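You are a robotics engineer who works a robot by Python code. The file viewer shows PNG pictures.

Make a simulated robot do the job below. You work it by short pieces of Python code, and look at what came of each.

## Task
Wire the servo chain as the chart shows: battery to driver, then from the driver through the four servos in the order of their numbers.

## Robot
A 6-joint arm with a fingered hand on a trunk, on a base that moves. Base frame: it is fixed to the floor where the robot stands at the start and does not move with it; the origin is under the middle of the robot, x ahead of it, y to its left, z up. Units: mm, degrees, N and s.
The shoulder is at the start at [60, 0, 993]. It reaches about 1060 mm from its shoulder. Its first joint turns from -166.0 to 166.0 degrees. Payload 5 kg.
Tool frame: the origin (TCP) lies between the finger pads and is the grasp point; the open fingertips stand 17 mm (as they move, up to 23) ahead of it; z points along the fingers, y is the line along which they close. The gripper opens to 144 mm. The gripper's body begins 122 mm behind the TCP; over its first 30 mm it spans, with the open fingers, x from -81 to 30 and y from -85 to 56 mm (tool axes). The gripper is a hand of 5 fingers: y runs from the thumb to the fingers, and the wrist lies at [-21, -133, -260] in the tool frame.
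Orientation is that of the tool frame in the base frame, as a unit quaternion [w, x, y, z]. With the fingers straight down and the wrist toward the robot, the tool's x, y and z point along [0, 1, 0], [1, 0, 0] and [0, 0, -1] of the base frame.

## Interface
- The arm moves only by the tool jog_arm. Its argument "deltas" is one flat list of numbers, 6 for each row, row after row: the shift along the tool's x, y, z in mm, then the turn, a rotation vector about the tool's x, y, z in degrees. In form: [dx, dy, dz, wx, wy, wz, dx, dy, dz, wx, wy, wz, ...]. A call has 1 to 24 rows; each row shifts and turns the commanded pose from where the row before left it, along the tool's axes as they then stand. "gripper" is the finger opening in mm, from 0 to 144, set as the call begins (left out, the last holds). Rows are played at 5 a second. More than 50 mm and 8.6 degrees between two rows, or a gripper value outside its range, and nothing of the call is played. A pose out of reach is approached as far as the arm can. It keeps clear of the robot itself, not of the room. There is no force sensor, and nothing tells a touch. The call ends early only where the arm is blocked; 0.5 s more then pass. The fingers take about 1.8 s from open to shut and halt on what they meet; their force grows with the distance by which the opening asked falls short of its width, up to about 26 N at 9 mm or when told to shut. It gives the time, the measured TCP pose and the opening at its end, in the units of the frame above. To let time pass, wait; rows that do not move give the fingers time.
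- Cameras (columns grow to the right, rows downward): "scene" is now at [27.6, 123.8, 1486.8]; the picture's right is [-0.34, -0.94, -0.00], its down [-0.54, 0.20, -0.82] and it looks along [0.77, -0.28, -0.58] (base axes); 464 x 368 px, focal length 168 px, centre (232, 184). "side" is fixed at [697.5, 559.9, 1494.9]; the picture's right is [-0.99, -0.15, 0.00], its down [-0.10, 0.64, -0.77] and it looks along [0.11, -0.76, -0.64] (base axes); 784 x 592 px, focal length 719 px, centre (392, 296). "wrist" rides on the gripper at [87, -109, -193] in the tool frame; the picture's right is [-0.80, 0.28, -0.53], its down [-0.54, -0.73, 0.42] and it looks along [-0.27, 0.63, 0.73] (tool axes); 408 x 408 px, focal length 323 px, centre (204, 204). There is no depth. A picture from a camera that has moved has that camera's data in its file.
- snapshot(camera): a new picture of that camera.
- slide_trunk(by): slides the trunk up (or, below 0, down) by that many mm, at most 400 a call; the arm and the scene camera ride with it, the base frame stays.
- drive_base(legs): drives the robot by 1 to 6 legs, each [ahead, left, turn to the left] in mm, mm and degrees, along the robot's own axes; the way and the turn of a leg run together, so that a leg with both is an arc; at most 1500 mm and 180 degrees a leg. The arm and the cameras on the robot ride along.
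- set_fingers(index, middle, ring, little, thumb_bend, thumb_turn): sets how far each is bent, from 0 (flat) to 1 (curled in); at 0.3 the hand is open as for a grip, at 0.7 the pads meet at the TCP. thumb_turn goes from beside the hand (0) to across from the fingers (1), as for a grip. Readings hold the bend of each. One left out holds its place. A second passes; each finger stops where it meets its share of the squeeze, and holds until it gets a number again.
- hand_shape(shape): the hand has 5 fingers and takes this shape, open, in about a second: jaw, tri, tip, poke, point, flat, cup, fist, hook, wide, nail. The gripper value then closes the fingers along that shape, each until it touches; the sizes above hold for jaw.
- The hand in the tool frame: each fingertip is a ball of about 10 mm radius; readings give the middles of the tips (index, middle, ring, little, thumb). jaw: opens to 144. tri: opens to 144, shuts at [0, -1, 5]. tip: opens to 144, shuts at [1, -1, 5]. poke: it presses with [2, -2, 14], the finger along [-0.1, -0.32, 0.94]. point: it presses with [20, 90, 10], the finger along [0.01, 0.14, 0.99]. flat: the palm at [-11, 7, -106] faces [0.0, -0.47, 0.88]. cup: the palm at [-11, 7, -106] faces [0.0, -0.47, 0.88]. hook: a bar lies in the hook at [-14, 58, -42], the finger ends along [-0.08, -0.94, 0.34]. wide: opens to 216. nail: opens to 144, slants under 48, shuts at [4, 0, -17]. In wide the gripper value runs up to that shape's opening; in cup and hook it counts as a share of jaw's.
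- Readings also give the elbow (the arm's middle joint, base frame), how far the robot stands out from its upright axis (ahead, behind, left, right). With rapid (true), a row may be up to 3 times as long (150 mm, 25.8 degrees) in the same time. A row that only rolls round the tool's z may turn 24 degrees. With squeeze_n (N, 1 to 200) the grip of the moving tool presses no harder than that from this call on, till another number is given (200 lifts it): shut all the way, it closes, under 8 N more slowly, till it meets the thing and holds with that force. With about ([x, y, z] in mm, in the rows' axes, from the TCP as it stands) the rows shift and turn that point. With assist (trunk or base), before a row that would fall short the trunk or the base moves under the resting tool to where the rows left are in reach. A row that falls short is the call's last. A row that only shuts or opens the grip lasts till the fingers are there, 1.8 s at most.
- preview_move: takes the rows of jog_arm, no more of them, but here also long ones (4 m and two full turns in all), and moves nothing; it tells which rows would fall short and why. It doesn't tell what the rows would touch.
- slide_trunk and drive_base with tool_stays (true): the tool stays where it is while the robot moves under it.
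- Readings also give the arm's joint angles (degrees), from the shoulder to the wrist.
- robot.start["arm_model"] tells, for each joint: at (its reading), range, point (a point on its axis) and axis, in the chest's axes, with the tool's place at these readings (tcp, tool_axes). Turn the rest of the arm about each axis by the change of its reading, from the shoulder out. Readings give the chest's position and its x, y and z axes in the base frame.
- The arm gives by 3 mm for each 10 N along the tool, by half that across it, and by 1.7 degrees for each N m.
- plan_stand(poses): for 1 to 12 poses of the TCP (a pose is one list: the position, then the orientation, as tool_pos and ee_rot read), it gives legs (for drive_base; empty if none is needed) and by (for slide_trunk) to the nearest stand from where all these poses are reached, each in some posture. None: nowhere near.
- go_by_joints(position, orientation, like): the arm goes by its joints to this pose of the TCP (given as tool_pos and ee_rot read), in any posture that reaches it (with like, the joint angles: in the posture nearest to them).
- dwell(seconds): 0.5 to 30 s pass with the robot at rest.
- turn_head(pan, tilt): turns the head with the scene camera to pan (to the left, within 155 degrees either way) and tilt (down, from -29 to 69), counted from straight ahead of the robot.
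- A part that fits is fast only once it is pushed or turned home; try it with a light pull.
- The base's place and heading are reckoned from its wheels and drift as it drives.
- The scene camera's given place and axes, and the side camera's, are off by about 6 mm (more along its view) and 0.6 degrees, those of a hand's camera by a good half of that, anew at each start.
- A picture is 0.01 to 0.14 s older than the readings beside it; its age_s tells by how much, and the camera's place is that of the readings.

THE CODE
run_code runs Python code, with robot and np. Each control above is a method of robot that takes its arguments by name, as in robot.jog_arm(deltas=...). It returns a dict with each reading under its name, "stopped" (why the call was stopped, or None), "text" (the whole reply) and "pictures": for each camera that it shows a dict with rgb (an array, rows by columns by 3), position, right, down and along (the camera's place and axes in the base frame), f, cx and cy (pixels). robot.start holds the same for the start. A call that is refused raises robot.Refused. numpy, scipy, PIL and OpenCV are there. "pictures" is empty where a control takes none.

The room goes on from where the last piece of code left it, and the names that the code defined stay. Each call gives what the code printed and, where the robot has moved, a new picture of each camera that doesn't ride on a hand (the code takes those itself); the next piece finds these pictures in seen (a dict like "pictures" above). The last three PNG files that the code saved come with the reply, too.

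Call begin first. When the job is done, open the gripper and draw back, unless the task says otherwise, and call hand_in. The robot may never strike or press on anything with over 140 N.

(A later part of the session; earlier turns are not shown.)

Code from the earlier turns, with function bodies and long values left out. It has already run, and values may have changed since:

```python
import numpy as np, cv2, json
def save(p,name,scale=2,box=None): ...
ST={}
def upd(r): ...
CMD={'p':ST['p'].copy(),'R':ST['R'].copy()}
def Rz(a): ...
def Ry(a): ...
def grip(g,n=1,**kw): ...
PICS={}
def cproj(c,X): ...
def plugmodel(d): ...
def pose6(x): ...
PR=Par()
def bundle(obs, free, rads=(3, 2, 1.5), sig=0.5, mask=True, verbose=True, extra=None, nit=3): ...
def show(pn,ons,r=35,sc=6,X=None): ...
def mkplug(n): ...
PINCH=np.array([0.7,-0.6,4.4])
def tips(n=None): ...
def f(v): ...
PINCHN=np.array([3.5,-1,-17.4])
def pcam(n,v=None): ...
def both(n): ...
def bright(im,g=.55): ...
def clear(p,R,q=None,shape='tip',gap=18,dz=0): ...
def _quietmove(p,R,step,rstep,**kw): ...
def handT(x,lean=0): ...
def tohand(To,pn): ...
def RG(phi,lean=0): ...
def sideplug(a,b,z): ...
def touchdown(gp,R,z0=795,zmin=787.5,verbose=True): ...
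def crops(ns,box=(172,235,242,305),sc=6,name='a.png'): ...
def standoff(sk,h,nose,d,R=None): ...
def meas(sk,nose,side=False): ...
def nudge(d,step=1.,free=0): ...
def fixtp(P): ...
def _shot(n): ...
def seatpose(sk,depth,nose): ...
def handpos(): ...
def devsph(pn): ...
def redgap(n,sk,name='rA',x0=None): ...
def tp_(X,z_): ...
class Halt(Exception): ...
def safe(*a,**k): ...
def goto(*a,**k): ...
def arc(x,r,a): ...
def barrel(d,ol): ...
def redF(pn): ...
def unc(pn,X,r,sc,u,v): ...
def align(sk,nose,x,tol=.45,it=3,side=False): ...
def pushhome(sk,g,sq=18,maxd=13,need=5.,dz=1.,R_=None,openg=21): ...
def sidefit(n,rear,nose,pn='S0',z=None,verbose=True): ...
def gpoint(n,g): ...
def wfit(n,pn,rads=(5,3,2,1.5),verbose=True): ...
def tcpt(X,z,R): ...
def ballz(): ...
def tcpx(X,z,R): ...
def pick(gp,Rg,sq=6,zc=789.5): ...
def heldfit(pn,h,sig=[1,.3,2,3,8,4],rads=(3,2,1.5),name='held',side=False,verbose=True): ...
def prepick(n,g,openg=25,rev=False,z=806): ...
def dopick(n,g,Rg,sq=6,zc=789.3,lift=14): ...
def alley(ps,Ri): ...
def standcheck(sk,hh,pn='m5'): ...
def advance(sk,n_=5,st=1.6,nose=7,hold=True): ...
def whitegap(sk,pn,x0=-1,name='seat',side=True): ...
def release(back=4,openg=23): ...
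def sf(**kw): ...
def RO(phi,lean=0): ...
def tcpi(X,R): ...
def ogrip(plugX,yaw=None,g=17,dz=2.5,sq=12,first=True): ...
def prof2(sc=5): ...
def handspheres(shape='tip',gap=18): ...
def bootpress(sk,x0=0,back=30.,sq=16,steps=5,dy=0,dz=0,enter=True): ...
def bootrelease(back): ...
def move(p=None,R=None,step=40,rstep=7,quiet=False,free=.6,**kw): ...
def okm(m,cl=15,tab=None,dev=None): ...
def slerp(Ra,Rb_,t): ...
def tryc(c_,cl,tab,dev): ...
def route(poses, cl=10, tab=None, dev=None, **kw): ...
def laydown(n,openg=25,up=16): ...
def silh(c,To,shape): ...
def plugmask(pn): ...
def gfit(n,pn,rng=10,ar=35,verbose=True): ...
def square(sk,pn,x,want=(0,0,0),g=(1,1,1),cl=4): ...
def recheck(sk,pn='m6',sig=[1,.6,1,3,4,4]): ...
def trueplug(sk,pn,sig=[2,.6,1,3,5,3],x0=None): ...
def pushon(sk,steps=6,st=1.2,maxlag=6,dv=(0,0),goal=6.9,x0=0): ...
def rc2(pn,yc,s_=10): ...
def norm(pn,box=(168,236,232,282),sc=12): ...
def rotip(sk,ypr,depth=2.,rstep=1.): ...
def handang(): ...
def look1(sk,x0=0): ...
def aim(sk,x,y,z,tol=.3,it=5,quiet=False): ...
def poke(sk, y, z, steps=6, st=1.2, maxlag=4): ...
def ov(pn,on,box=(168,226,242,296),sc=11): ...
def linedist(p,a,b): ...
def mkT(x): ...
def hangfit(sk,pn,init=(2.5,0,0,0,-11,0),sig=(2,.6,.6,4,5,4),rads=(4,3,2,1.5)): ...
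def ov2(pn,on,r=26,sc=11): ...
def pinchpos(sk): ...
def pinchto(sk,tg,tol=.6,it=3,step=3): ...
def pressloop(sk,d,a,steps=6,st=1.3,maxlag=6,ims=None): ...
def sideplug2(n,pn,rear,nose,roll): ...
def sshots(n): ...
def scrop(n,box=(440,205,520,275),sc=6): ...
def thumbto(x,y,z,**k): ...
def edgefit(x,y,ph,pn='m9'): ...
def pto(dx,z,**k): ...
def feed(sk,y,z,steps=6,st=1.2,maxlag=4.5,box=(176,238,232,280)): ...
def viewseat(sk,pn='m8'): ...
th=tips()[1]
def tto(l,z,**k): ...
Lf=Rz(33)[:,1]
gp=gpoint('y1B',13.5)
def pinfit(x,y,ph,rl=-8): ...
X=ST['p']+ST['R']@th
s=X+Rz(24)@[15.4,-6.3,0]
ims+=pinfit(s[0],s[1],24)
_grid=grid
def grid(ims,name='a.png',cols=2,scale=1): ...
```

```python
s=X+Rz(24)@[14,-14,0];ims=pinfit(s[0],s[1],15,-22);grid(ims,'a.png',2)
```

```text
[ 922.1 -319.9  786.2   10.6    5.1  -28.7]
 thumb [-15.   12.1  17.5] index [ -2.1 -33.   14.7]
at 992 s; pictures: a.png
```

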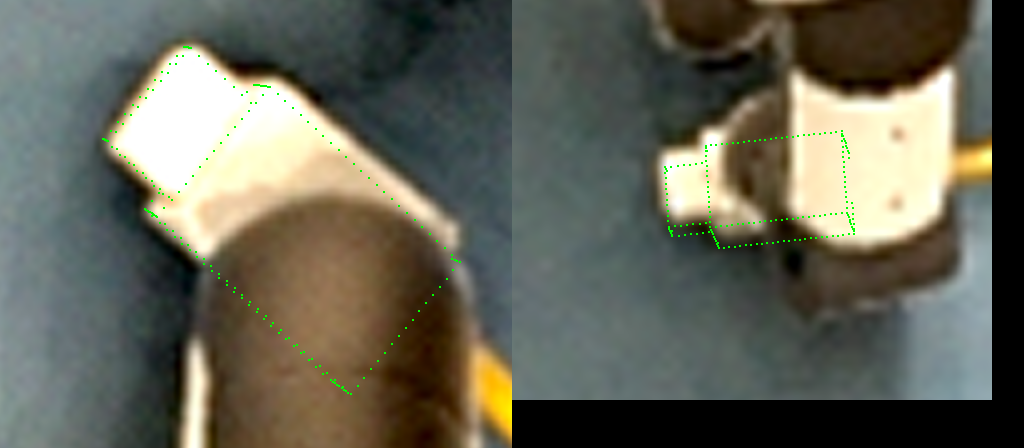

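```python
import inspect
both('q');print(ST['r']['text'])
ims=[norm('q',(120,190,270,320),6),scrop('Sq',(300,240,400,330),8)]
grid(ims,'a.png')
save(cv2.resize(PICS['Sq']['rgb'],None,fx=2,fy=2,interpolation=cv2.INTER_CUBIC),'b.png')
save(cv2.resize(PICS['q']['rgb'],None,fx=2.5,fy=2.5,interpolation=cv2.INTER_CUBIC),'c.png')
```

```text
t: 992.1
tool_pos: [912.7, -332.9, 783.5]
ee_rot: [-0.001, 0.974, 0.225, -0.001]
finger_gap: 28.3
shape: nail
bend: [0.72, 0.93, 0.95, 0.96, 0.48, 1.0]
fingertips: [[3.3, 23.7, -15.7], [-11.3, -6.0, -66.7], [-34.7, -10.1, -78.6], [-52.0, -12.5, -88.2], [2.9, -23.2, -18.3]]
joint angles: [-4.5, 58.1, 0.0, 80.9, -70.1, 48.3, 100.3]
elbow: [536.4, -246.4, 1327.9]
joints allow a turn about the tool's z of: [60.0, -50.0]
trunk travel left (down, up): [-585.0, 5.0]
robot x, y, heading: [159.9, -270.5, -0.1]
stands out: [811.0, 319.0, 319.0, 319.0]
chest position: [158.1, -268.4, 1175.0]
chest axes: [[1.0, -0.0043, -0.0015], [0.0043, 1.0, -0.0005], [0.0015, 0.0005, 1.0]]
head pan, tilt: [-20.0, 48.0]
at 992 s; pictures: a.png
```

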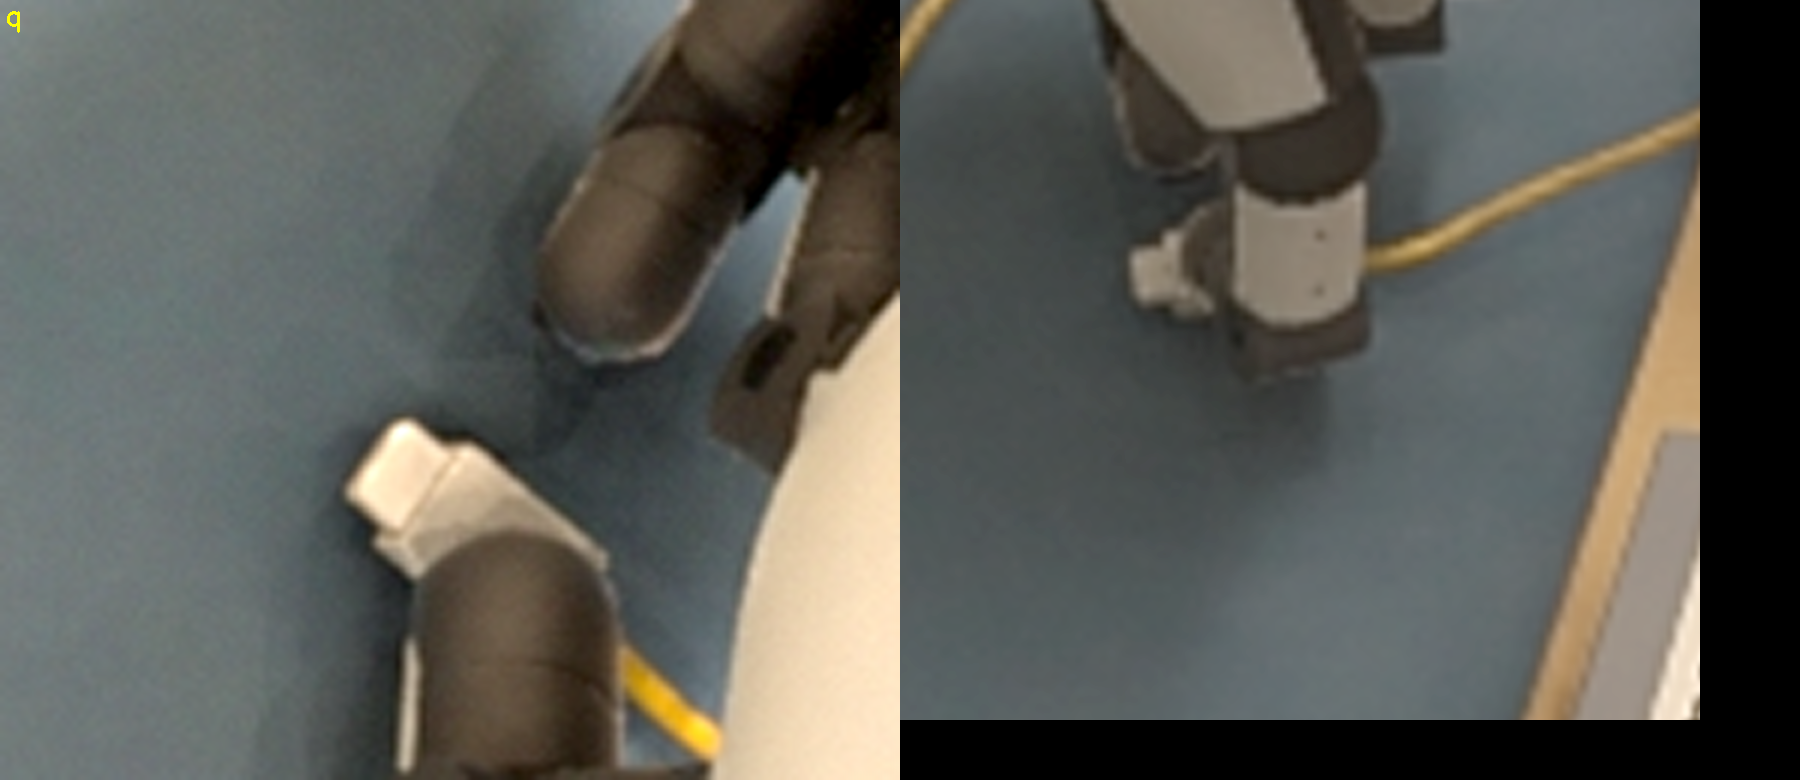

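```python
import os;print(os.getcwd(),[f for f in os.listdir('.') if f.endswith('png')])
from PIL import Image
Image.fromarray(cv2.resize(PICS['Sq']['rgb'],None,fx=2,fy=2,interpolation=cv2.INTER_CUBIC)).save('b.png')
Image.fromarray(cv2.resize(PICS['q']['rgb'],None,fx=2.5,fy=2.5,interpolation=cv2.INTER_CUBIC)).save('c.png')
```

```text
/workdir/runs/start0 ['a.png', 'c.png', 'd.png', 'e.png', 'b.png']
at 992 s; pictures: b.png, c.png
```

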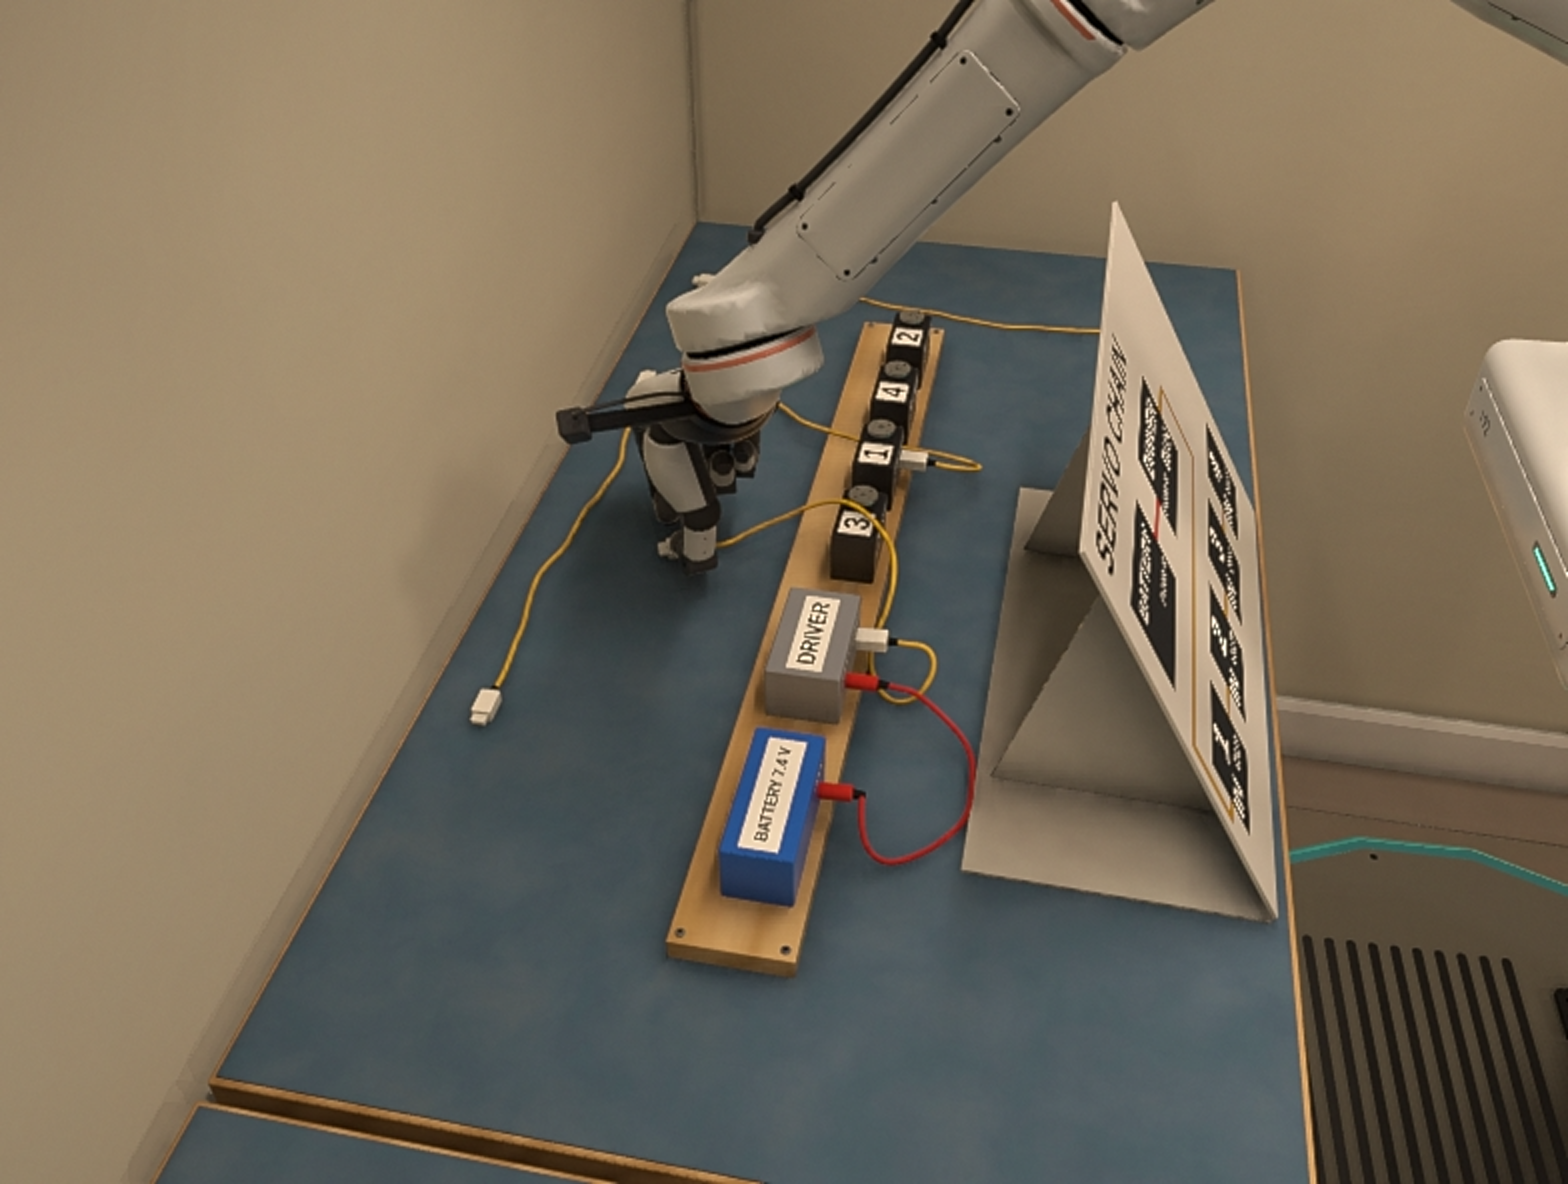

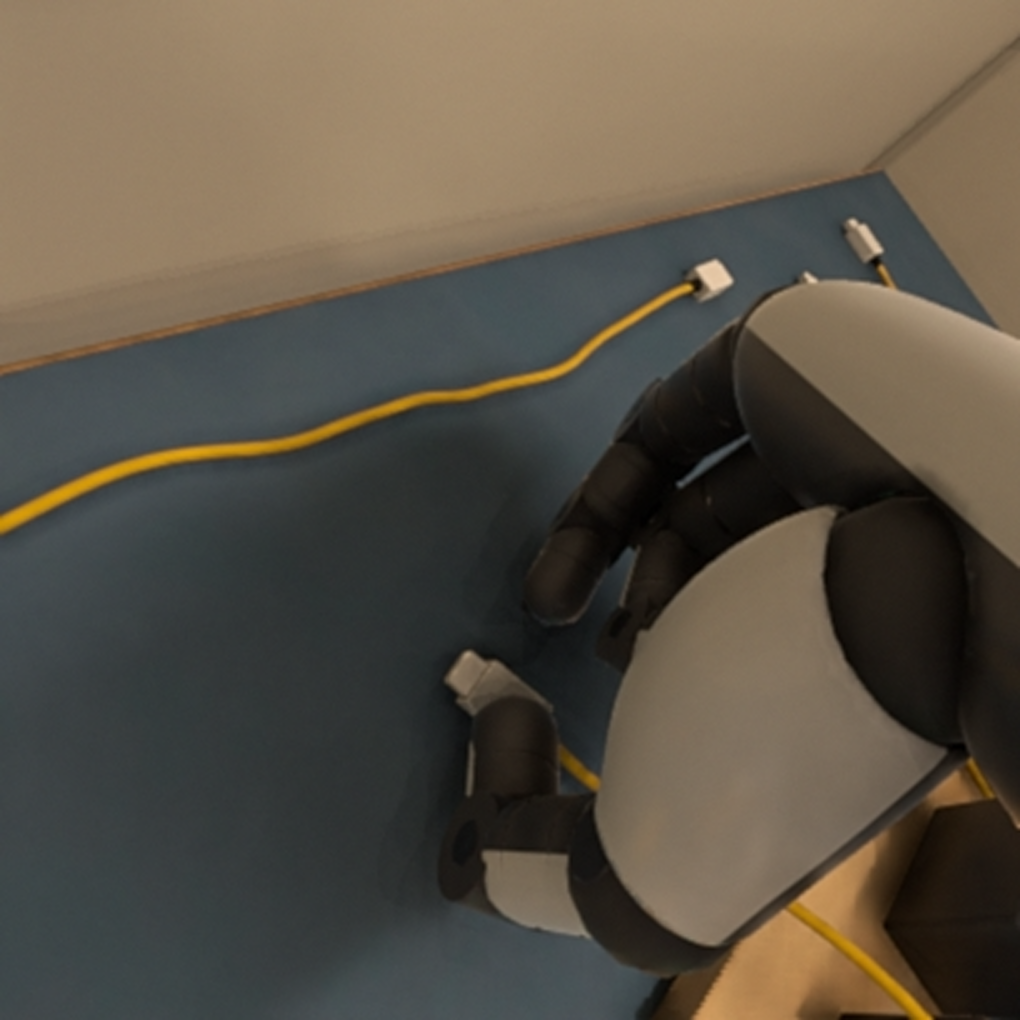

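```python
print(PINCH,PINCHN)
move(CMD['p']+[0,0,12]+Lf*5,step=2,quiet=True,free=0)
move(CMD['p']+[0,0,40],step=10,quiet=True)
both('q');im1=[norm('q',(100,190,280,340),5),scrop('Sq',(300,240,400,330),8)]
grid(im1,'a.png')
upd(robot.hand_shape(shape='tip'));
for g in (30,15,4,0):
    r=grip(g,n=3,squeeze_n=8);print(g,r['finger_gap'],r['bend'],tips().tolist())
```

```text
[ 0.7 -0.6  4.4] [  3.5  -1.  -17.4]
30 31.4 [0.62, 0.93, 0.95, 0.96, 0.61, 1.0] [[0.2, 24.0, 4.6], [-0.3, -25.8, 3.9]]
15 14.1 [0.65, 0.93, 0.95, 0.96, 0.66, 1.0] [[1.0, 17.3, 5.7], [-0.6, -19.0, 4.1]]
4 6.6 [0.71, 0.97, 0.99, 1.0, 0.69, 1.0] [[2.0, 8.4, 4.2], [0.6, -10.0, 3.3]]
0 0.2 [0.7, 0.98, 0.99, 1.0, 0.7, 1.0] [[2.0, 7.4, 6.8], [-0.2, -7.5, 5.1]]
at 1004 s; pictures: scene, side, a.png
```

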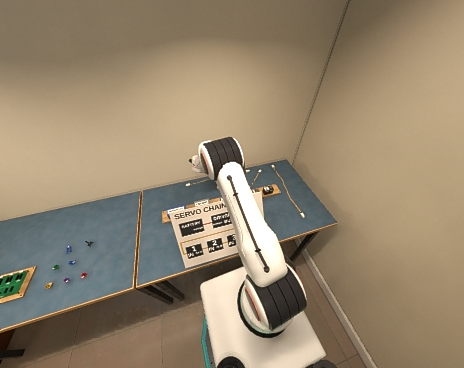

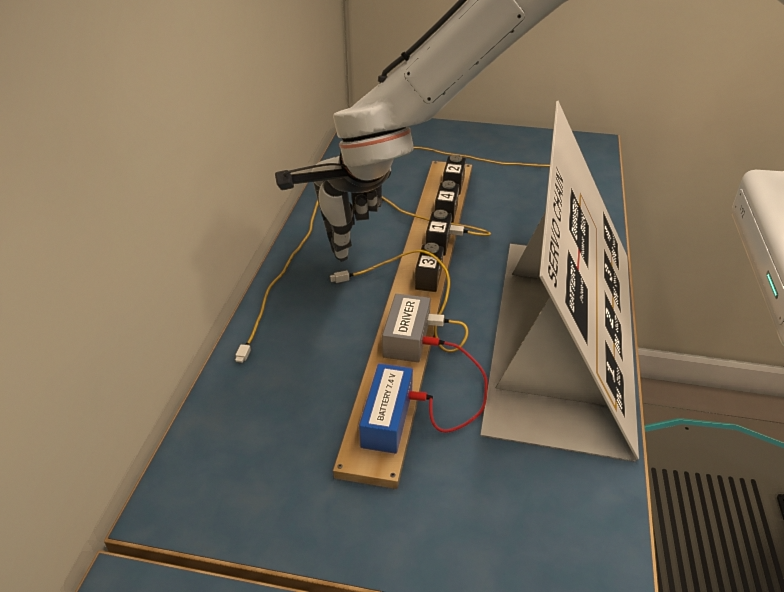

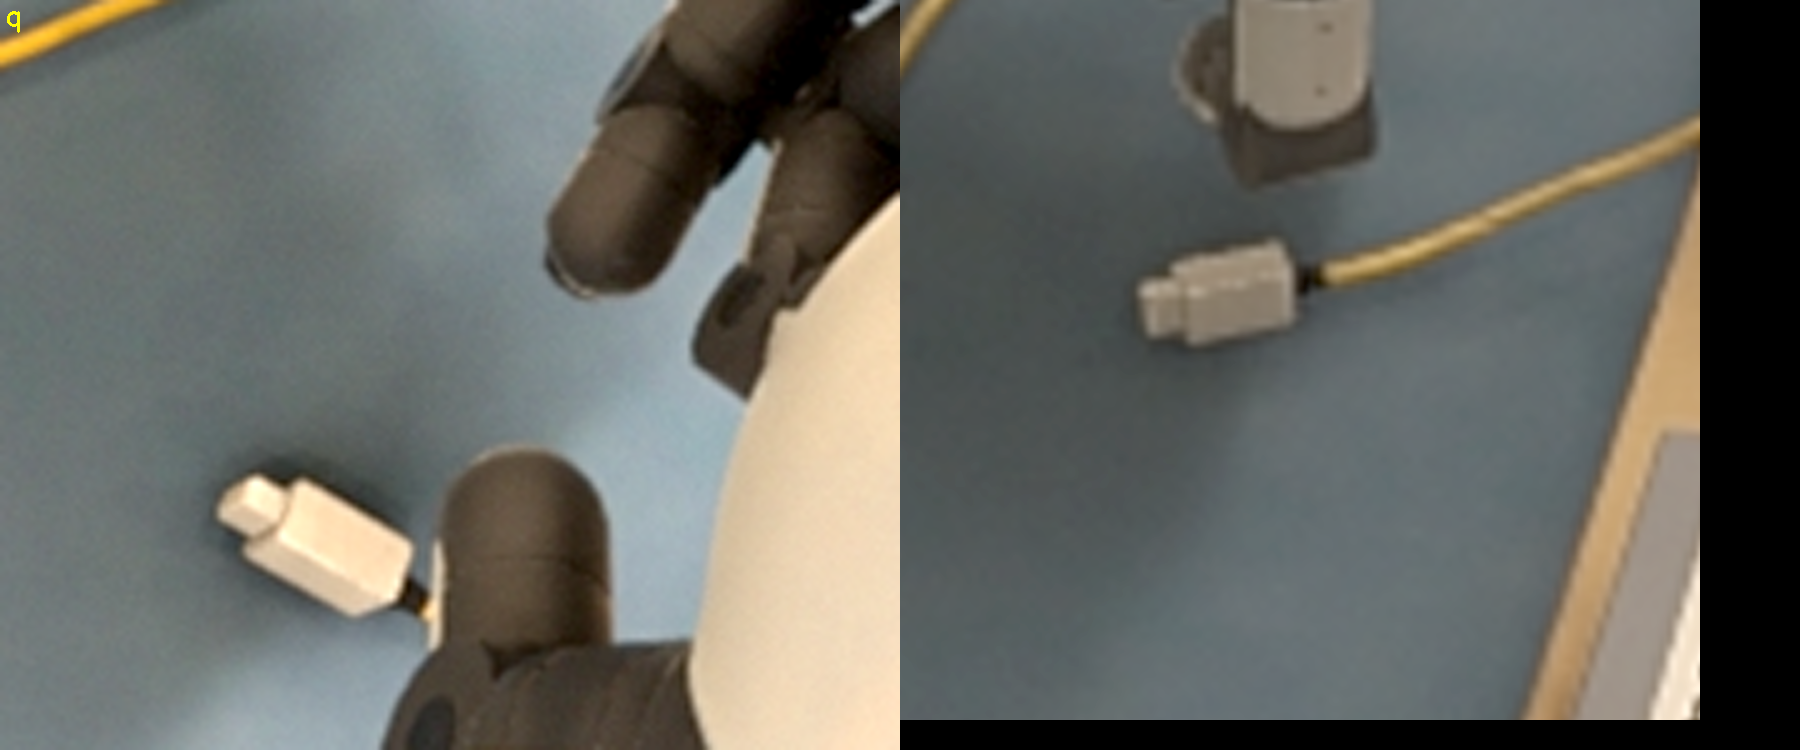

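```python
move(CMD['p']+[0,0,25],step=10,quiet=True)
grip(20,n=2)
sf(thumb_bend=.5)
for b in (.62,.66,.70,.72,.74,.76,.78,.8):
    r=sf(index=b);print('i',b,r['bend'],tips().tolist())
sf(index=.5)
for b in (.62,.66,.70,.73,.76,.8,.85):
    r=sf(thumb_bend=b);print('t',b,r['bend'],tips().tolist())
sf(thumb_bend=.68)
for b in (.9,.8,1):
    r=sf(thumb_turn=b);print('tt',b,r['bend'],tips().tolist())
r=grip(20,n=3);print(tips().tolist())
```

```text
i 0.62 [0.62, 0.93, 0.95, 0.96, 0.53, 1.0] [[5.4, 23.8, 5.0], [-4.3, -46.5, 4.2]]
i 0.66 [0.66, 0.93, 0.95, 0.96, 0.53, 1.0] [[9.3, 16.9, 4.6], [-4.3, -46.5, 4.2]]
i 0.7 [0.7, 0.93, 0.95, 0.96, 0.54, 1.0] [[9.6, 11.3, 5.1], [-4.3, -46.5, 4.2]]
i 0.72 [0.71, 0.93, 0.95, 0.96, 0.55, 1.0] [[9.0, 6.6, 5.3], [-3.6, -47.6, 4.1]]
i 0.74 [0.72, 0.93, 0.95, 0.96, 0.57, 1.0] [[8.1, 2.2, 1.1], [-3.6, -47.6, 4.1]]
i 0.76 [0.75, 0.93, 0.95, 0.96, 0.6, 1.0] [[7.8, -5.2, -5.0], [-3.6, -47.6, 4.1]]
i 0.78 [0.77, 0.93, 0.95, 0.96, 0.6, 1.0] [[6.6, -11.5, -12.3], [-3.6, -47.6, 4.1]]
i 0.8 [0.8, 0.93, 0.95, 0.96, 0.38, 1.0] [[7.0, -17.3, -19.8], [-2.3, -47.2, 4.4]]
t 0.62 [0.7, 0.93, 0.95, 0.96, 0.62, 1.0] [[7.0, 17.2, 0.4], [-0.6, -26.3, 5.2]]
t 0.66 [0.55, 0.93, 0.95, 0.96, 0.66, 1.0] [[7.7, 38.3, 4.8], [0.8, -19.3, 3.8]]
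t 0.7 [0.5, 0.93, 0.95, 0.96, 0.71, 1.0] [[8.2, 46.1, 5.8], [1.1, -9.1, 4.1]]
t 0.73 [0.5, 0.93, 0.95, 0.96, 0.73, 1.0] [[8.2, 46.1, 5.8], [2.2, -2.5, 0.8]]
t 0.76 [0.5, 0.93, 0.95, 0.96, 0.77, 1.0] [[8.2, 46.1, 5.8], [3.8, 5.4, -1.8]]
t 0.8 [0.5, 0.93, 0.95, 0.96, 0.8, 1.0] [[8.2, 46.1, 5.8], [6.1, 14.2, -7.3]]
t 0.85 [0.5, 0.93, 0.95, 0.96, 0.84, 1.0] [[8.2, 46.1, 5.8], [8.6, 23.7, -13.0]]
tt 0.9 [0.5, 0.93, 0.95, 0.96, 0.68, 0.98] [[8.2, 46.1, 5.8], [10.2, -15.6, 4.8]]
tt 0.8 [0.5, 0.93, 0.95, 0.96, 0.68, 0.96] [[8.2, 46.1, 5.8], [13.9, -16.5, 5.1]]
tt 1 [0.5, 0.93, 0.95, 0.96, 0.68, 1.0] [[8.2, 46.1, 5.8], [0.8, -14.4, 5.0]]
[[1.2, 21.9, 5.0], [0.2, -19.5, 4.5]]
at 1032 s; pictures: scene, side
```

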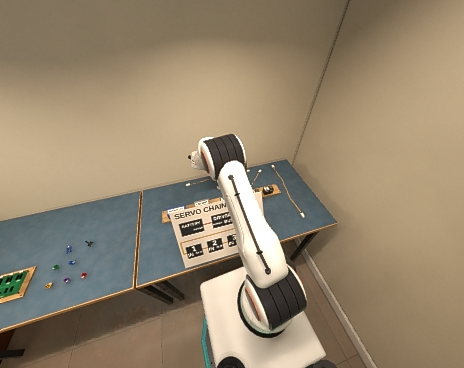

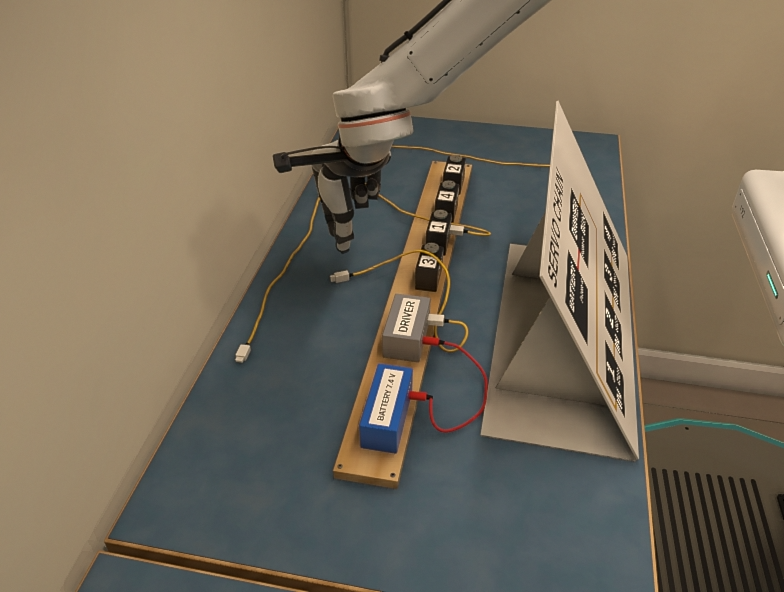

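```python
both('q2')
PR.add('y1B',[920,-318,787.3,8,5,-90],[5,5,1,10,8,10]);mkplug('y1B')
bundle([('q','y1B'),('Sq','y1B'),('q2','y1B')],['y1B'],rads=(6,4,3,2,1.5),verbose=False);print(np.round(PR.v['y1B'],1))
def yellow(pn):
    im=PICS[pn]['rgb'].astype(np.float32);r,g,b=im[...,0],im[...,1],im[...,2]
    return np.clip(((r+g)/2-b)/(r+g+b+30)*3-.35,0,1)*(r>g*.95)
def cordtri(p0,d0,pns,n=10,st=6):
    Y={p:cv2.GaussianBlur(yellow(p),(0,0),1.) for p in pns};C={p:pcam(p) for p in pns};P=[np.array(p0,float)];d=np.array(d0,float)
    from scipy.ndimage import map_coordinates as mc
    for k in range(n):
        a=np.cross([0,0,1.],d);a/=np.linalg.norm(a);b=np.cross(d,a)
        G=np.array([P[-1]+d*st+a*i+b*j for i in np.arange(-3,3.1,.25) for j in np.arange(-3,3.1,.25)])
        s=np.ones(len(G))
        for p in pns:
            u=cproj(C[p],G)-.5;s*=mc(Y[p],[u[:,1],u[:,0]],order=1)+.02
        w=np.maximum(s-.8*s.max(),0);X=(G*w[:,None]).sum(0)/w.sum();dn=X-P[-1];dn/=np.linalg.norm(dn);d=d*.5+dn*.5;d/=np.linalg.norm(d);P.append(X);print(np.round(X,1),round(s.max(),3))
    return np.array(P)
Rp,tp=pose6(PR.v['y1B']);print([np.round(tp-Rp[:,0]*g,1) for g in (22,28,32)])
grid([ov2('q',['y1B'],34,8),ov2('Sq',['y1B'],24,11),ov2('q2',['y1B'],34,8)],'a.png',3)
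save(PICS['q2'],'b.png',2.5)
```

```text
[ 917.9 -317.   785.    10.4   10.7  -94.1]
[array([ 896.6, -320.9,  789.1]), array([ 890.8, -322. ,  790.2]), array([ 887. , -322.7,  790.9])]
at 1032 s; pictures: a.png, b.png
```

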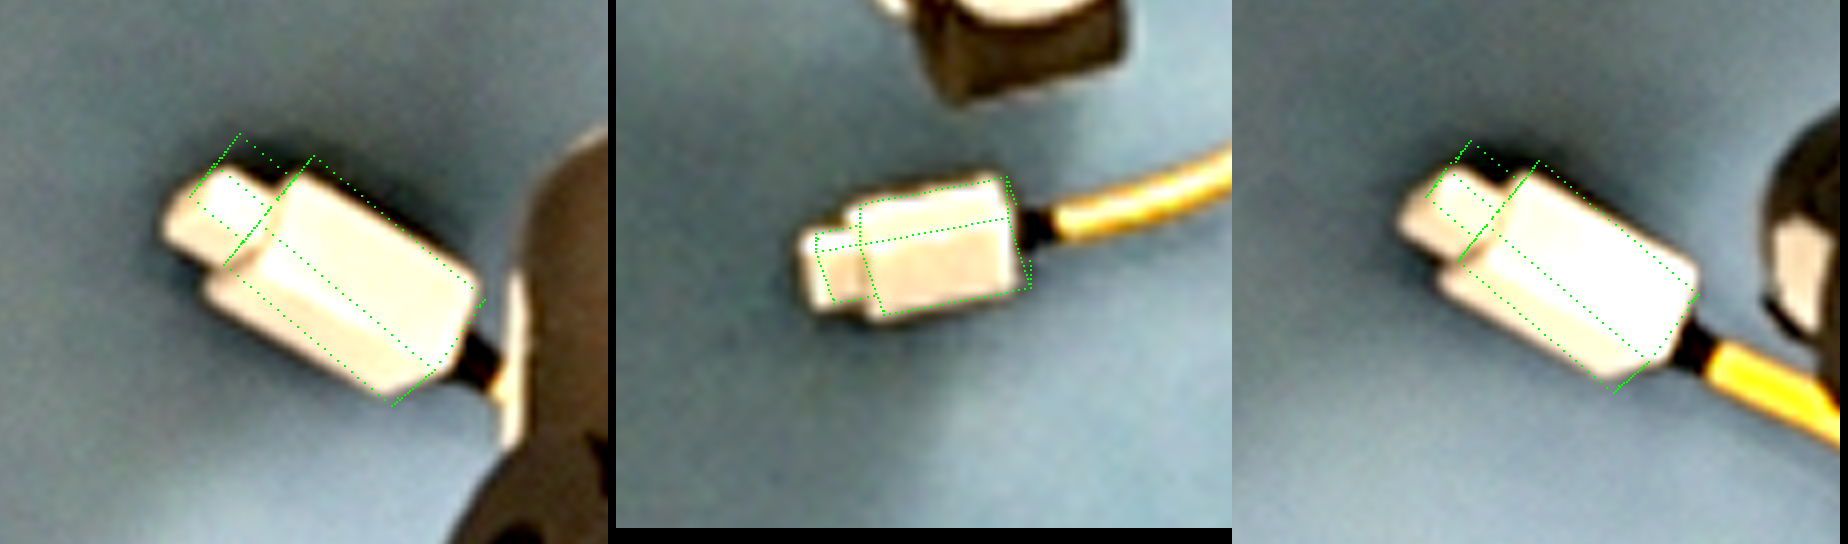

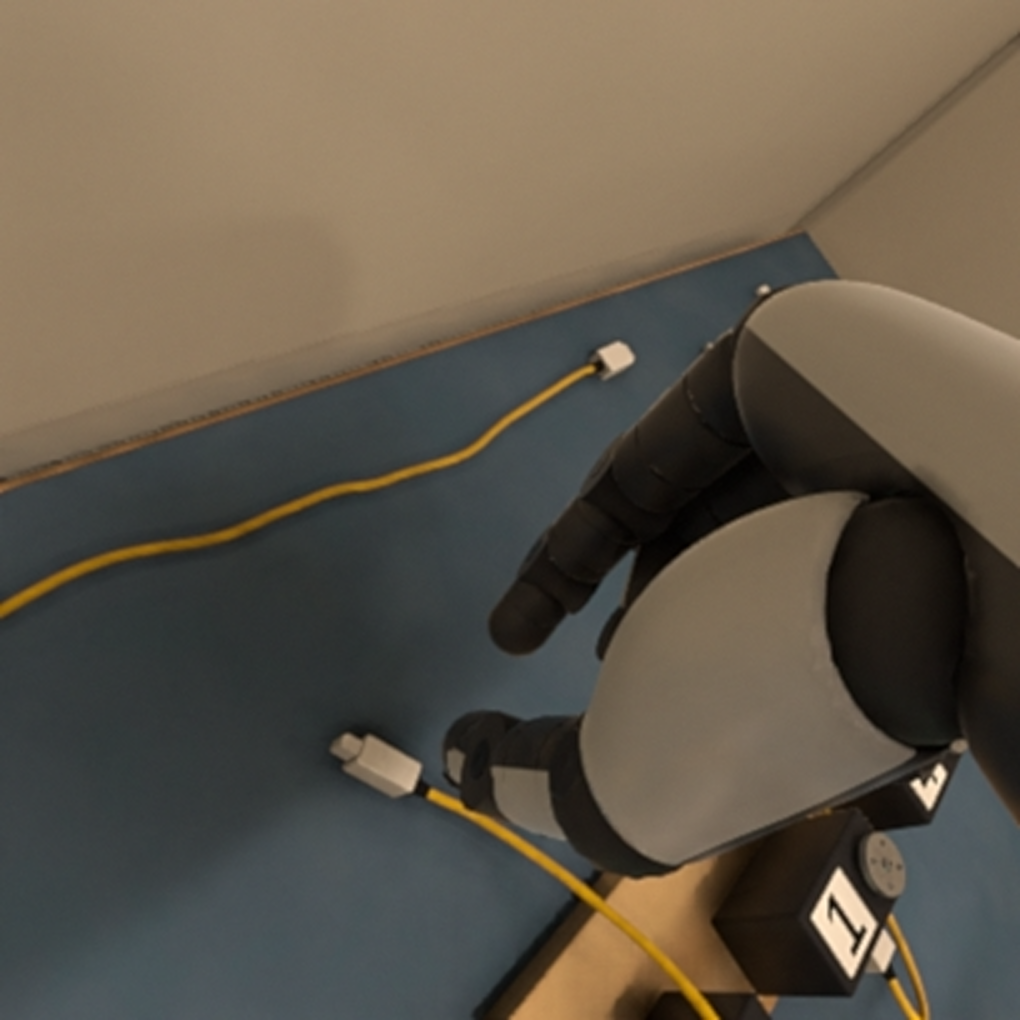

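```python
for init in ([922,-313,787.3,17,3,-90],):
    PR.add('y1B',init,[5,5,.7,10,6,10]);mkplug('y1B')
    bundle([('q','y1B'),('Sq','y1B'),('q2','y1B')],['y1B'],rads=(3,2,1.5),verbose=False);print(np.round(PR.v['y1B'],1))
Rp,tp=pose6(PR.v['y1B']);print([np.round(tp-Rp[:,0]*g,1) for g in (22,28,32)])
P=cordtri(tp-Rp[:,0]*26,-Rp[:,0],['q2','Sq2'],n=12)
grid([ov2('q',['y1B'],34,8),ov2('Sq',['y1B'],24,11),ov2('q2',['y1B'],34,8)],'a.png',3)
```

```text
[ 921.2 -311.4  787.3   23.1    3.1  -88.4]
[array([ 901. , -320. ,  788.5]), array([ 895.4, -322.4,  788.8]), array([ 891.8, -324. ,  789. ])]
[ 891.9 -324.1  789.5] 0.034
[ 886.8 -327.9  787.8] 0.133
[ 882.1 -331.6  785.9] 0.158
[ 877.7 -335.4  784.8] 0.14
[ 871.3 -337.7  786.1] 0.107
[ 865.4 -339.3  788.5] 0.11
[ 859.7 -339.8  792.1] 0.101
[ 854.7 -339.7  796.2] 0.106
[ 849.8 -339.8  799.8] 0.094
[ 844.4 -340.5  802.4] 0.097
[ 839.1 -341.   805.1] 0.104
[ 834.  -340.7  808.3] 0.138
at 1032 s; pictures: a.png
```

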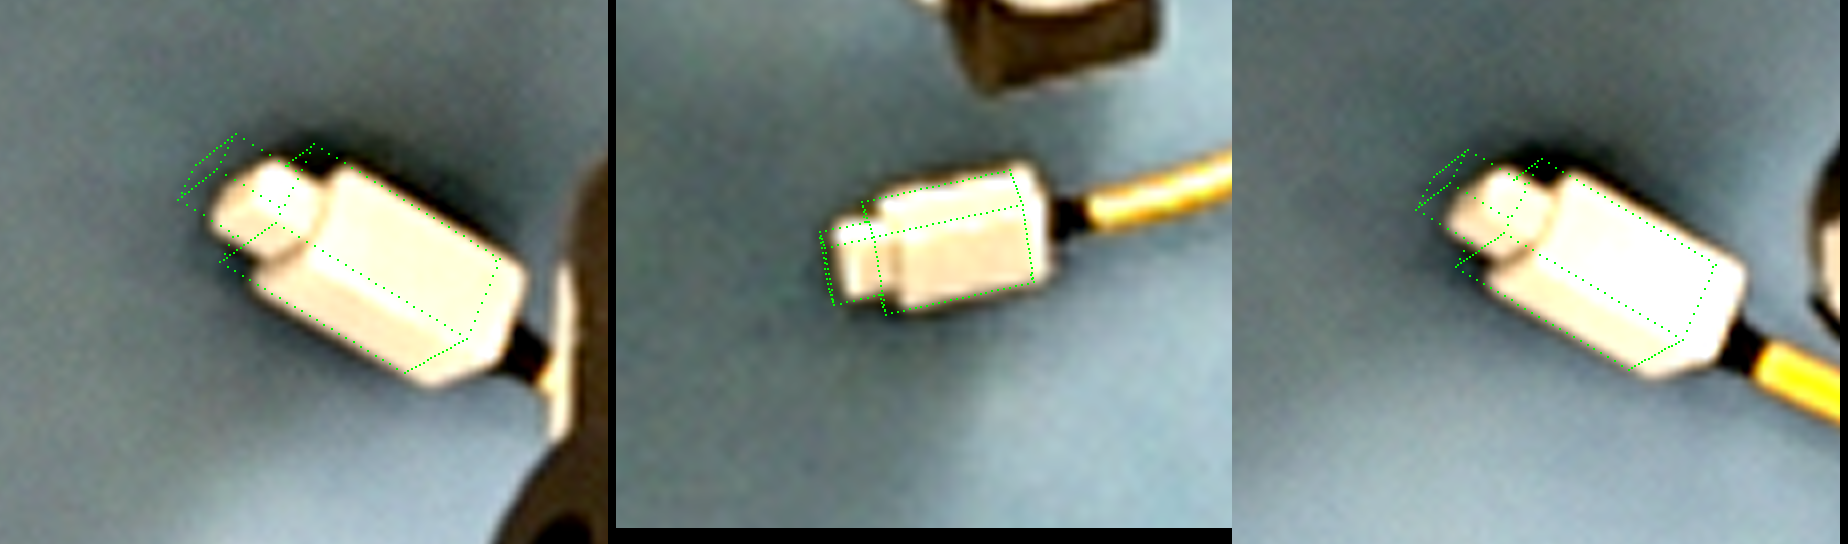

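```python
PR.add('y1B',[918.4,-312.6,787.3,23,2,-88],[3,3,.7,6,5,8]);mkplug('y1B')
bundle([('q','y1B'),('Sq','y1B'),('q2','y1B')],['y1B'],rads=(2,1.5),verbose=False);print(np.round(PR.v['y1B'],1))
Rp,tp=pose6(PR.v['y1B']);print([np.round(tp-Rp[:,0]*g,1) for g in (22,28,32)])
grid([ov2('q',['y1B'],34,8),ov2('Sq',['y1B'],24,11),ov2('q2',['y1B'],34,8)],'a.png',3)
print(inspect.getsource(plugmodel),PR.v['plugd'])
```

```text
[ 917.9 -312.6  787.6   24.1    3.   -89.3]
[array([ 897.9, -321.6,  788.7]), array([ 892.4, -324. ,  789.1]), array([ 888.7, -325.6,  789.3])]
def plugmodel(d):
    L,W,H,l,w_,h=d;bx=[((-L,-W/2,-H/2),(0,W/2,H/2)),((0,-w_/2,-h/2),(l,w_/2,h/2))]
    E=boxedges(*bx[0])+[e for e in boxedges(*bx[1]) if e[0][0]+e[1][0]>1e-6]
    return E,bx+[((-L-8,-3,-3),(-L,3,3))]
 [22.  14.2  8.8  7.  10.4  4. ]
at 1032 s; pictures: a.png
```

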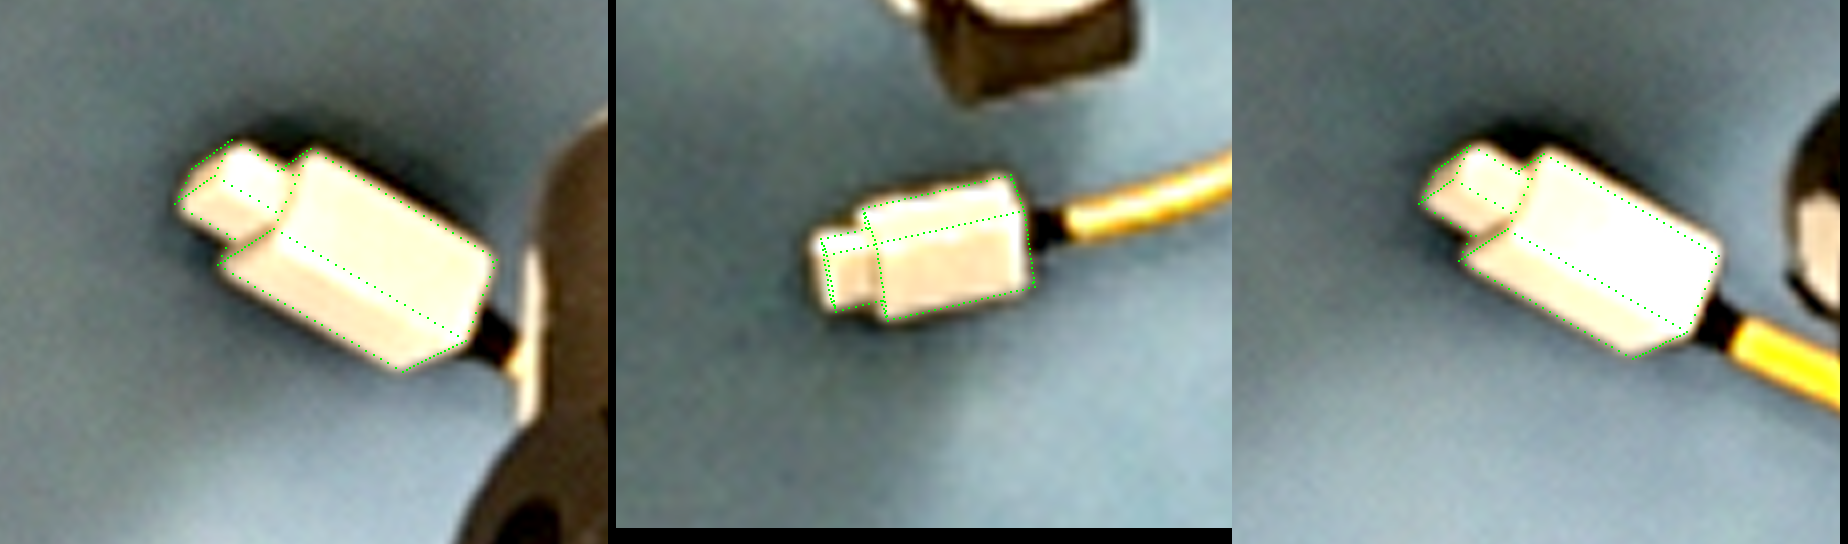

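```python
def fs(lbl='',**k):
    r=sf(**k);t=tips();print(lbl,k,'bend',[r['bend'][i] for i in (0,4,5)],t.tolist(),'d %.1f'%np.linalg.norm(t[0]-t[1]));return r
grip(20,n=1,squeeze_n=12)
fs(index=.65,thumb_bend=.65,thumb_turn=.91);fs(index=.65)
fs(index=.76,thumb_bend=.76)
fs(index=.70)
fs(thumb_bend=.8)
fs(index=.69)
fs(thumb_bend=.8)
fs(index=.68)
fs(thumb_bend=.8)
fs(index=.67,thumb_bend=.8)
fs(index=.66,thumb_bend=.8)
fs(thumb_bend=.8)
print(ST['r']['text'])
```

```text
{'index': 0.65, 'thumb_bend': 0.65, 'thumb_turn': 0.91} bend [0.66, 0.65, 0.96] [[7.0, 19.1, 4.8], [15.4, -21.8, 4.3]] d 41.8
 {'index': 0.65} bend [0.66, 0.65, 0.95] [[7.4, 18.6, 5.7], [15.8, -22.4, 4.4]] d 41.9
 {'index': 0.76, 'thumb_bend': 0.76} bend [0.71, 0.73, 0.96] [[9.2, 9.8, 2.0], [16.7, -5.2, 1.2]] d 16.8
 {'index': 0.7} bend [0.68, 0.73, 0.96] [[8.0, 12.3, 5.7], [18.5, -2.6, -0.1]] d 19.1
 {'thumb_bend': 0.8} bend [0.66, 0.76, 0.96] [[7.6, 14.9, 7.1], [19.3, 4.3, -2.1]] d 18.3
 {'index': 0.69} bend [0.65, 0.77, 0.96] [[9.3, 15.6, 7.3], [19.0, 5.2, -2.9]] d 17.5
 {'thumb_bend': 0.8} bend [0.65, 0.77, 0.96] [[9.3, 15.6, 7.3], [19.0, 5.2, -2.9]] d 17.5
 {'index': 0.68} bend [0.64, 0.78, 0.96] [[8.7, 17.8, 6.3], [19.7, 8.0, -4.4]] d 18.2
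 {'thumb_bend': 0.8} bend [0.64, 0.78, 0.96] [[8.7, 17.8, 6.3], [19.7, 8.0, -4.4]] d 18.2
 {'index': 0.67, 'thumb_bend': 0.8} bend [0.64, 0.78, 0.96] [[8.4, 18.7, 7.0], [19.9, 9.1, -4.0]] d 18.6
 {'index': 0.66, 'thumb_bend': 0.8} bend [0.64, 0.79, 0.96] [[8.9, 20.3, 6.1], [19.9, 9.1, -4.0]] d 18.7
 {'thumb_bend': 0.8} bend [0.64, 0.79, 0.96] [[8.9, 20.3, 6.1], [19.9, 9.1, -4.0]] d 18.7
t: 1043.8
tool_pos: [911.6, -329.8, 858.9]
ee_rot: [-0.001, 0.974, 0.225, -0.001]
finger_gap: 3.6
shape: fingers
bend: [0.64, 0.93, 0.95, 0.96, 0.79, 0.96]
fingertips: [[8.9, 20.3, 6.1], [-12.5, -5.0, -67.3], [-35.2, -10.1, -77.3], [-51.0, -12.3, -87.5], [19.9, 9.1, -4.0]]
joint angles: [-4.9, 49.4, 0.0, 84.5, -66.6, 52.0, 93.2]
elbow: [511.3, -245.8, 1377.3]
trunk travel left (down, up): [-585.0, 5.0]
robot x, y, heading: [159.9, -270.5, -0.1]
stands out: [808.0, 319.0, 319.0, 319.0]
chest position: [158.3, -268.4, 1175.0]
chest axes: [[1.0, -0.0043, -0.0016], [0.0043, 1.0, -0.0005], [0.0016, 0.0004, 1.0]]
head pan, tilt: [-20.0, 48.0]
at 1044 s; pictures: scene, side
```

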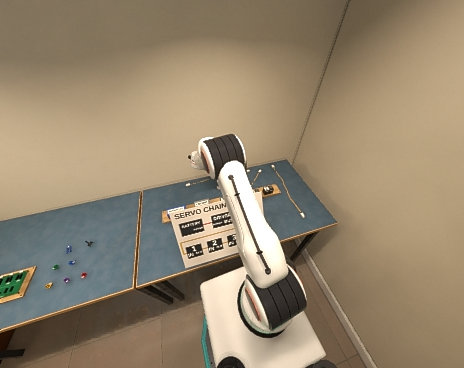

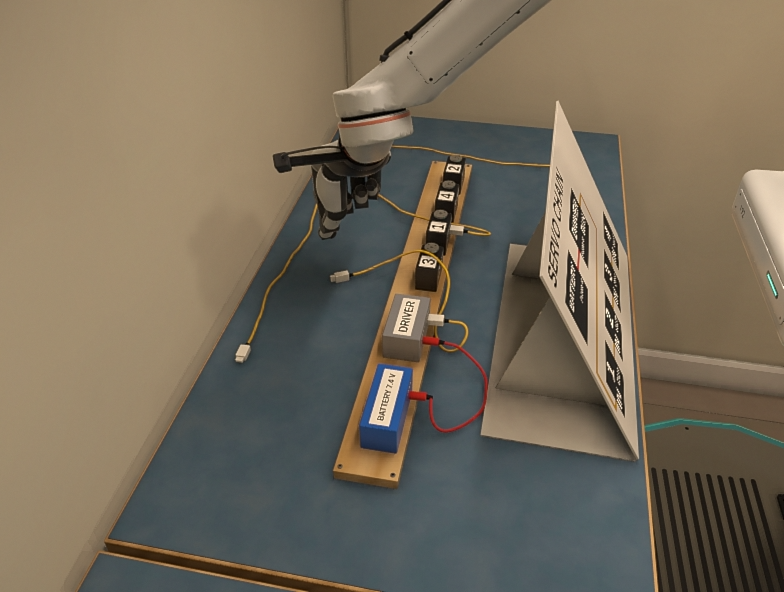

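```python
fs(index=.64,thumb_bend=.64,thumb_turn=.96);fs(index=.64);fs(index=.64)
fs(index=.73,thumb_bend=.71)
fs(index=.73,thumb_bend=.71)
fs(index=.72,thumb_bend=.72)
fs(index=.71,thumb_bend=.73)
fs(index=.70,thumb_bend=.74)
fs(index=.69,thumb_bend=.75)
fs(index=.68,thumb_bend=.76)
fs(index=.70,thumb_bend=.74)
fs(index=.72,thumb_bend=.72)
fs(index=.74,thumb_bend=.70)
fs(index=.75,thumb_bend=.68)
fs(index=.76,thumb_bend=.66)
fs(index=.64,thumb_bend=.64);fs(index=.64)
```

```text
{'index': 0.64, 'thumb_bend': 0.64, 'thumb_turn': 0.96} bend [0.64, 0.64, 0.99] [[8.9, 21.0, 4.1], [7.7, -22.8, 4.3]] d 43.8
 {'index': 0.64} bend [0.64, 0.65, 0.99] [[8.9, 21.0, 4.1], [7.9, -23.5, 5.4]] d 44.5
 {'index': 0.64} bend [0.64, 0.65, 0.99] [[8.9, 21.0, 4.1], [7.9, -23.5, 5.4]] d 44.5
 {'index': 0.73, 'thumb_bend': 0.71} bend [0.71, 0.7, 0.99] [[8.4, 6.4, 2.1], [6.6, -11.6, 5.7]] d 18.4
 {'index': 0.73, 'thumb_bend': 0.71} bend [0.72, 0.7, 0.99] [[8.2, 4.8, 2.5], [6.8, -11.6, 5.3]] d 16.7
 {'index': 0.72, 'thumb_bend': 0.72} bend [0.71, 0.7, 0.99] [[8.4, 5.7, 2.7], [8.1, -11.2, 4.0]] d 17.0
 {'index': 0.71, 'thumb_bend': 0.73} bend [0.7, 0.71, 0.99] [[8.8, 8.0, 4.7], [8.3, -9.0, 3.8]] d 17.0
 {'index': 0.7, 'thumb_bend': 0.74} bend [0.68, 0.72, 0.99] [[7.9, 11.6, 5.7], [7.9, -4.8, 1.1]] d 17.0
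 {'index': 0.69, 'thumb_bend': 0.75} bend [0.66, 0.72, 0.99] [[8.4, 14.0, 6.4], [8.0, -3.0, 1.1]] d 17.8
 {'index': 0.68, 'thumb_bend': 0.76} bend [0.64, 0.73, 0.99] [[9.1, 18.3, 8.0], [9.3, 0.9, -0.5]] d 19.4
 {'index': 0.7, 'thumb_bend': 0.74} bend [0.66, 0.73, 0.99] [[8.4, 14.2, 7.3], [8.5, -3.2, 1.9]] d 18.2
 {'index': 0.72, 'thumb_bend': 0.72} bend [0.7, 0.72, 0.99] [[9.5, 10.1, 4.7], [8.8, -7.9, 2.5]] d 18.1
 {'index': 0.74, 'thumb_bend': 0.7} bend [0.71, 0.7, 0.99] [[8.3, 4.8, 3.4], [7.0, -13.8, 4.5]] d 18.7
 {'index': 0.75, 'thumb_bend': 0.68} bend [0.72, 0.69, 0.99] [[9.7, 3.5, 2.8], [6.9, -16.4, 5.1]] d 20.2
 {'index': 0.76, 'thumb_bend': 0.66} bend [0.73, 0.67, 0.99] [[6.4, 0.0, 0.3], [6.3, -20.2, 5.3]] d 20.8
 {'index': 0.64, 'thumb_bend': 0.64} bend [0.66, 0.65, 0.99] [[8.3, 17.8, 4.8], [6.6, -23.1, 5.1]] d 40.9
 {'index': 0.64} bend [0.64, 0.65, 0.99] [[7.9, 21.1, 6.3], [6.6, -23.1, 5.1]] d 44.2
at 1061 s; pictures: scene, side
```

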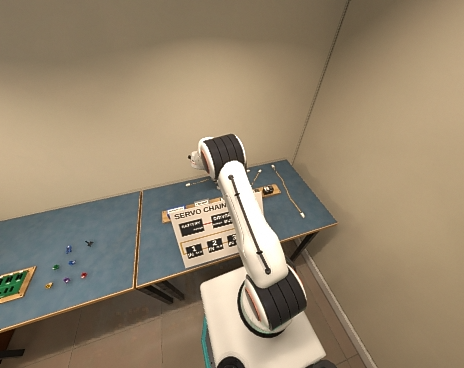

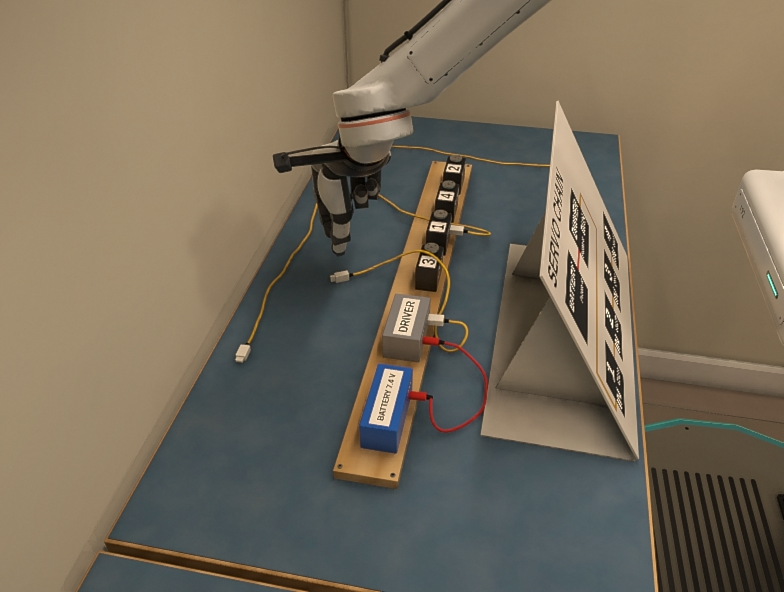

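```python
PF=np.array([8.3,-1.5,4.5])
fs(index=.66,thumb_bend=.665)
Rg=RG(24,6);gp=gpoint('y1B',32);print(gp,clear(gp-Rg@PF,Rg,None,'tip',15))
move(np.r_[gp[:2],822]-Rg@PF,Rg,step=15,quiet=True);move(np.r_[gp[:2],806]-Rg@PF,Rg,step=8,quiet=True)
both('q');PR.m['y1B'][:]=PR.v['y1B'];bundle([('q','y1B')],['y1B'],rads=(3,2,1.5),verbose=False);print(np.round(PR.v['y1B'],1))
def inplug(n='y1B'):
    v=PR.v[n];Rp=Rz(v[3])@Ry(v[4]);t_=tips();print('  thumb',np.round(Rp.T@(ST['p']+ST['R']@t_[1]-v[:3]),1),'index',np.round(Rp.T@(ST['p']+ST['R']@t_[0]-v[:3]),1),'z',np.round((ST['p']+t_@ST['R'].T)[:,2],1))
inplug()
grid([ov2('q',['y1B'],45,7),ov2('Sq',['y1B'],30,10)],'a.png')
```

```text
{'index': 0.66, 'thumb_bend': 0.665} bend [0.66, 0.66, 0.99] [[8.4, 17.4, 5.7], [6.9, -18.9, 5.5]] d 36.3
[ 888.7 -325.6  789.3] {'chart': 154, 'dev': 37, 'table': 0, 'wall': 92, 'rwall': 501}
[ 917.3 -311.1  787.5   25.3    0.9  -86.6]
  thumb [-35.4  17.1  17.5] index [-34.6 -19.2  17.3] z [805.3 805.5]
at 1064 s; pictures: scene, side, a.png
```

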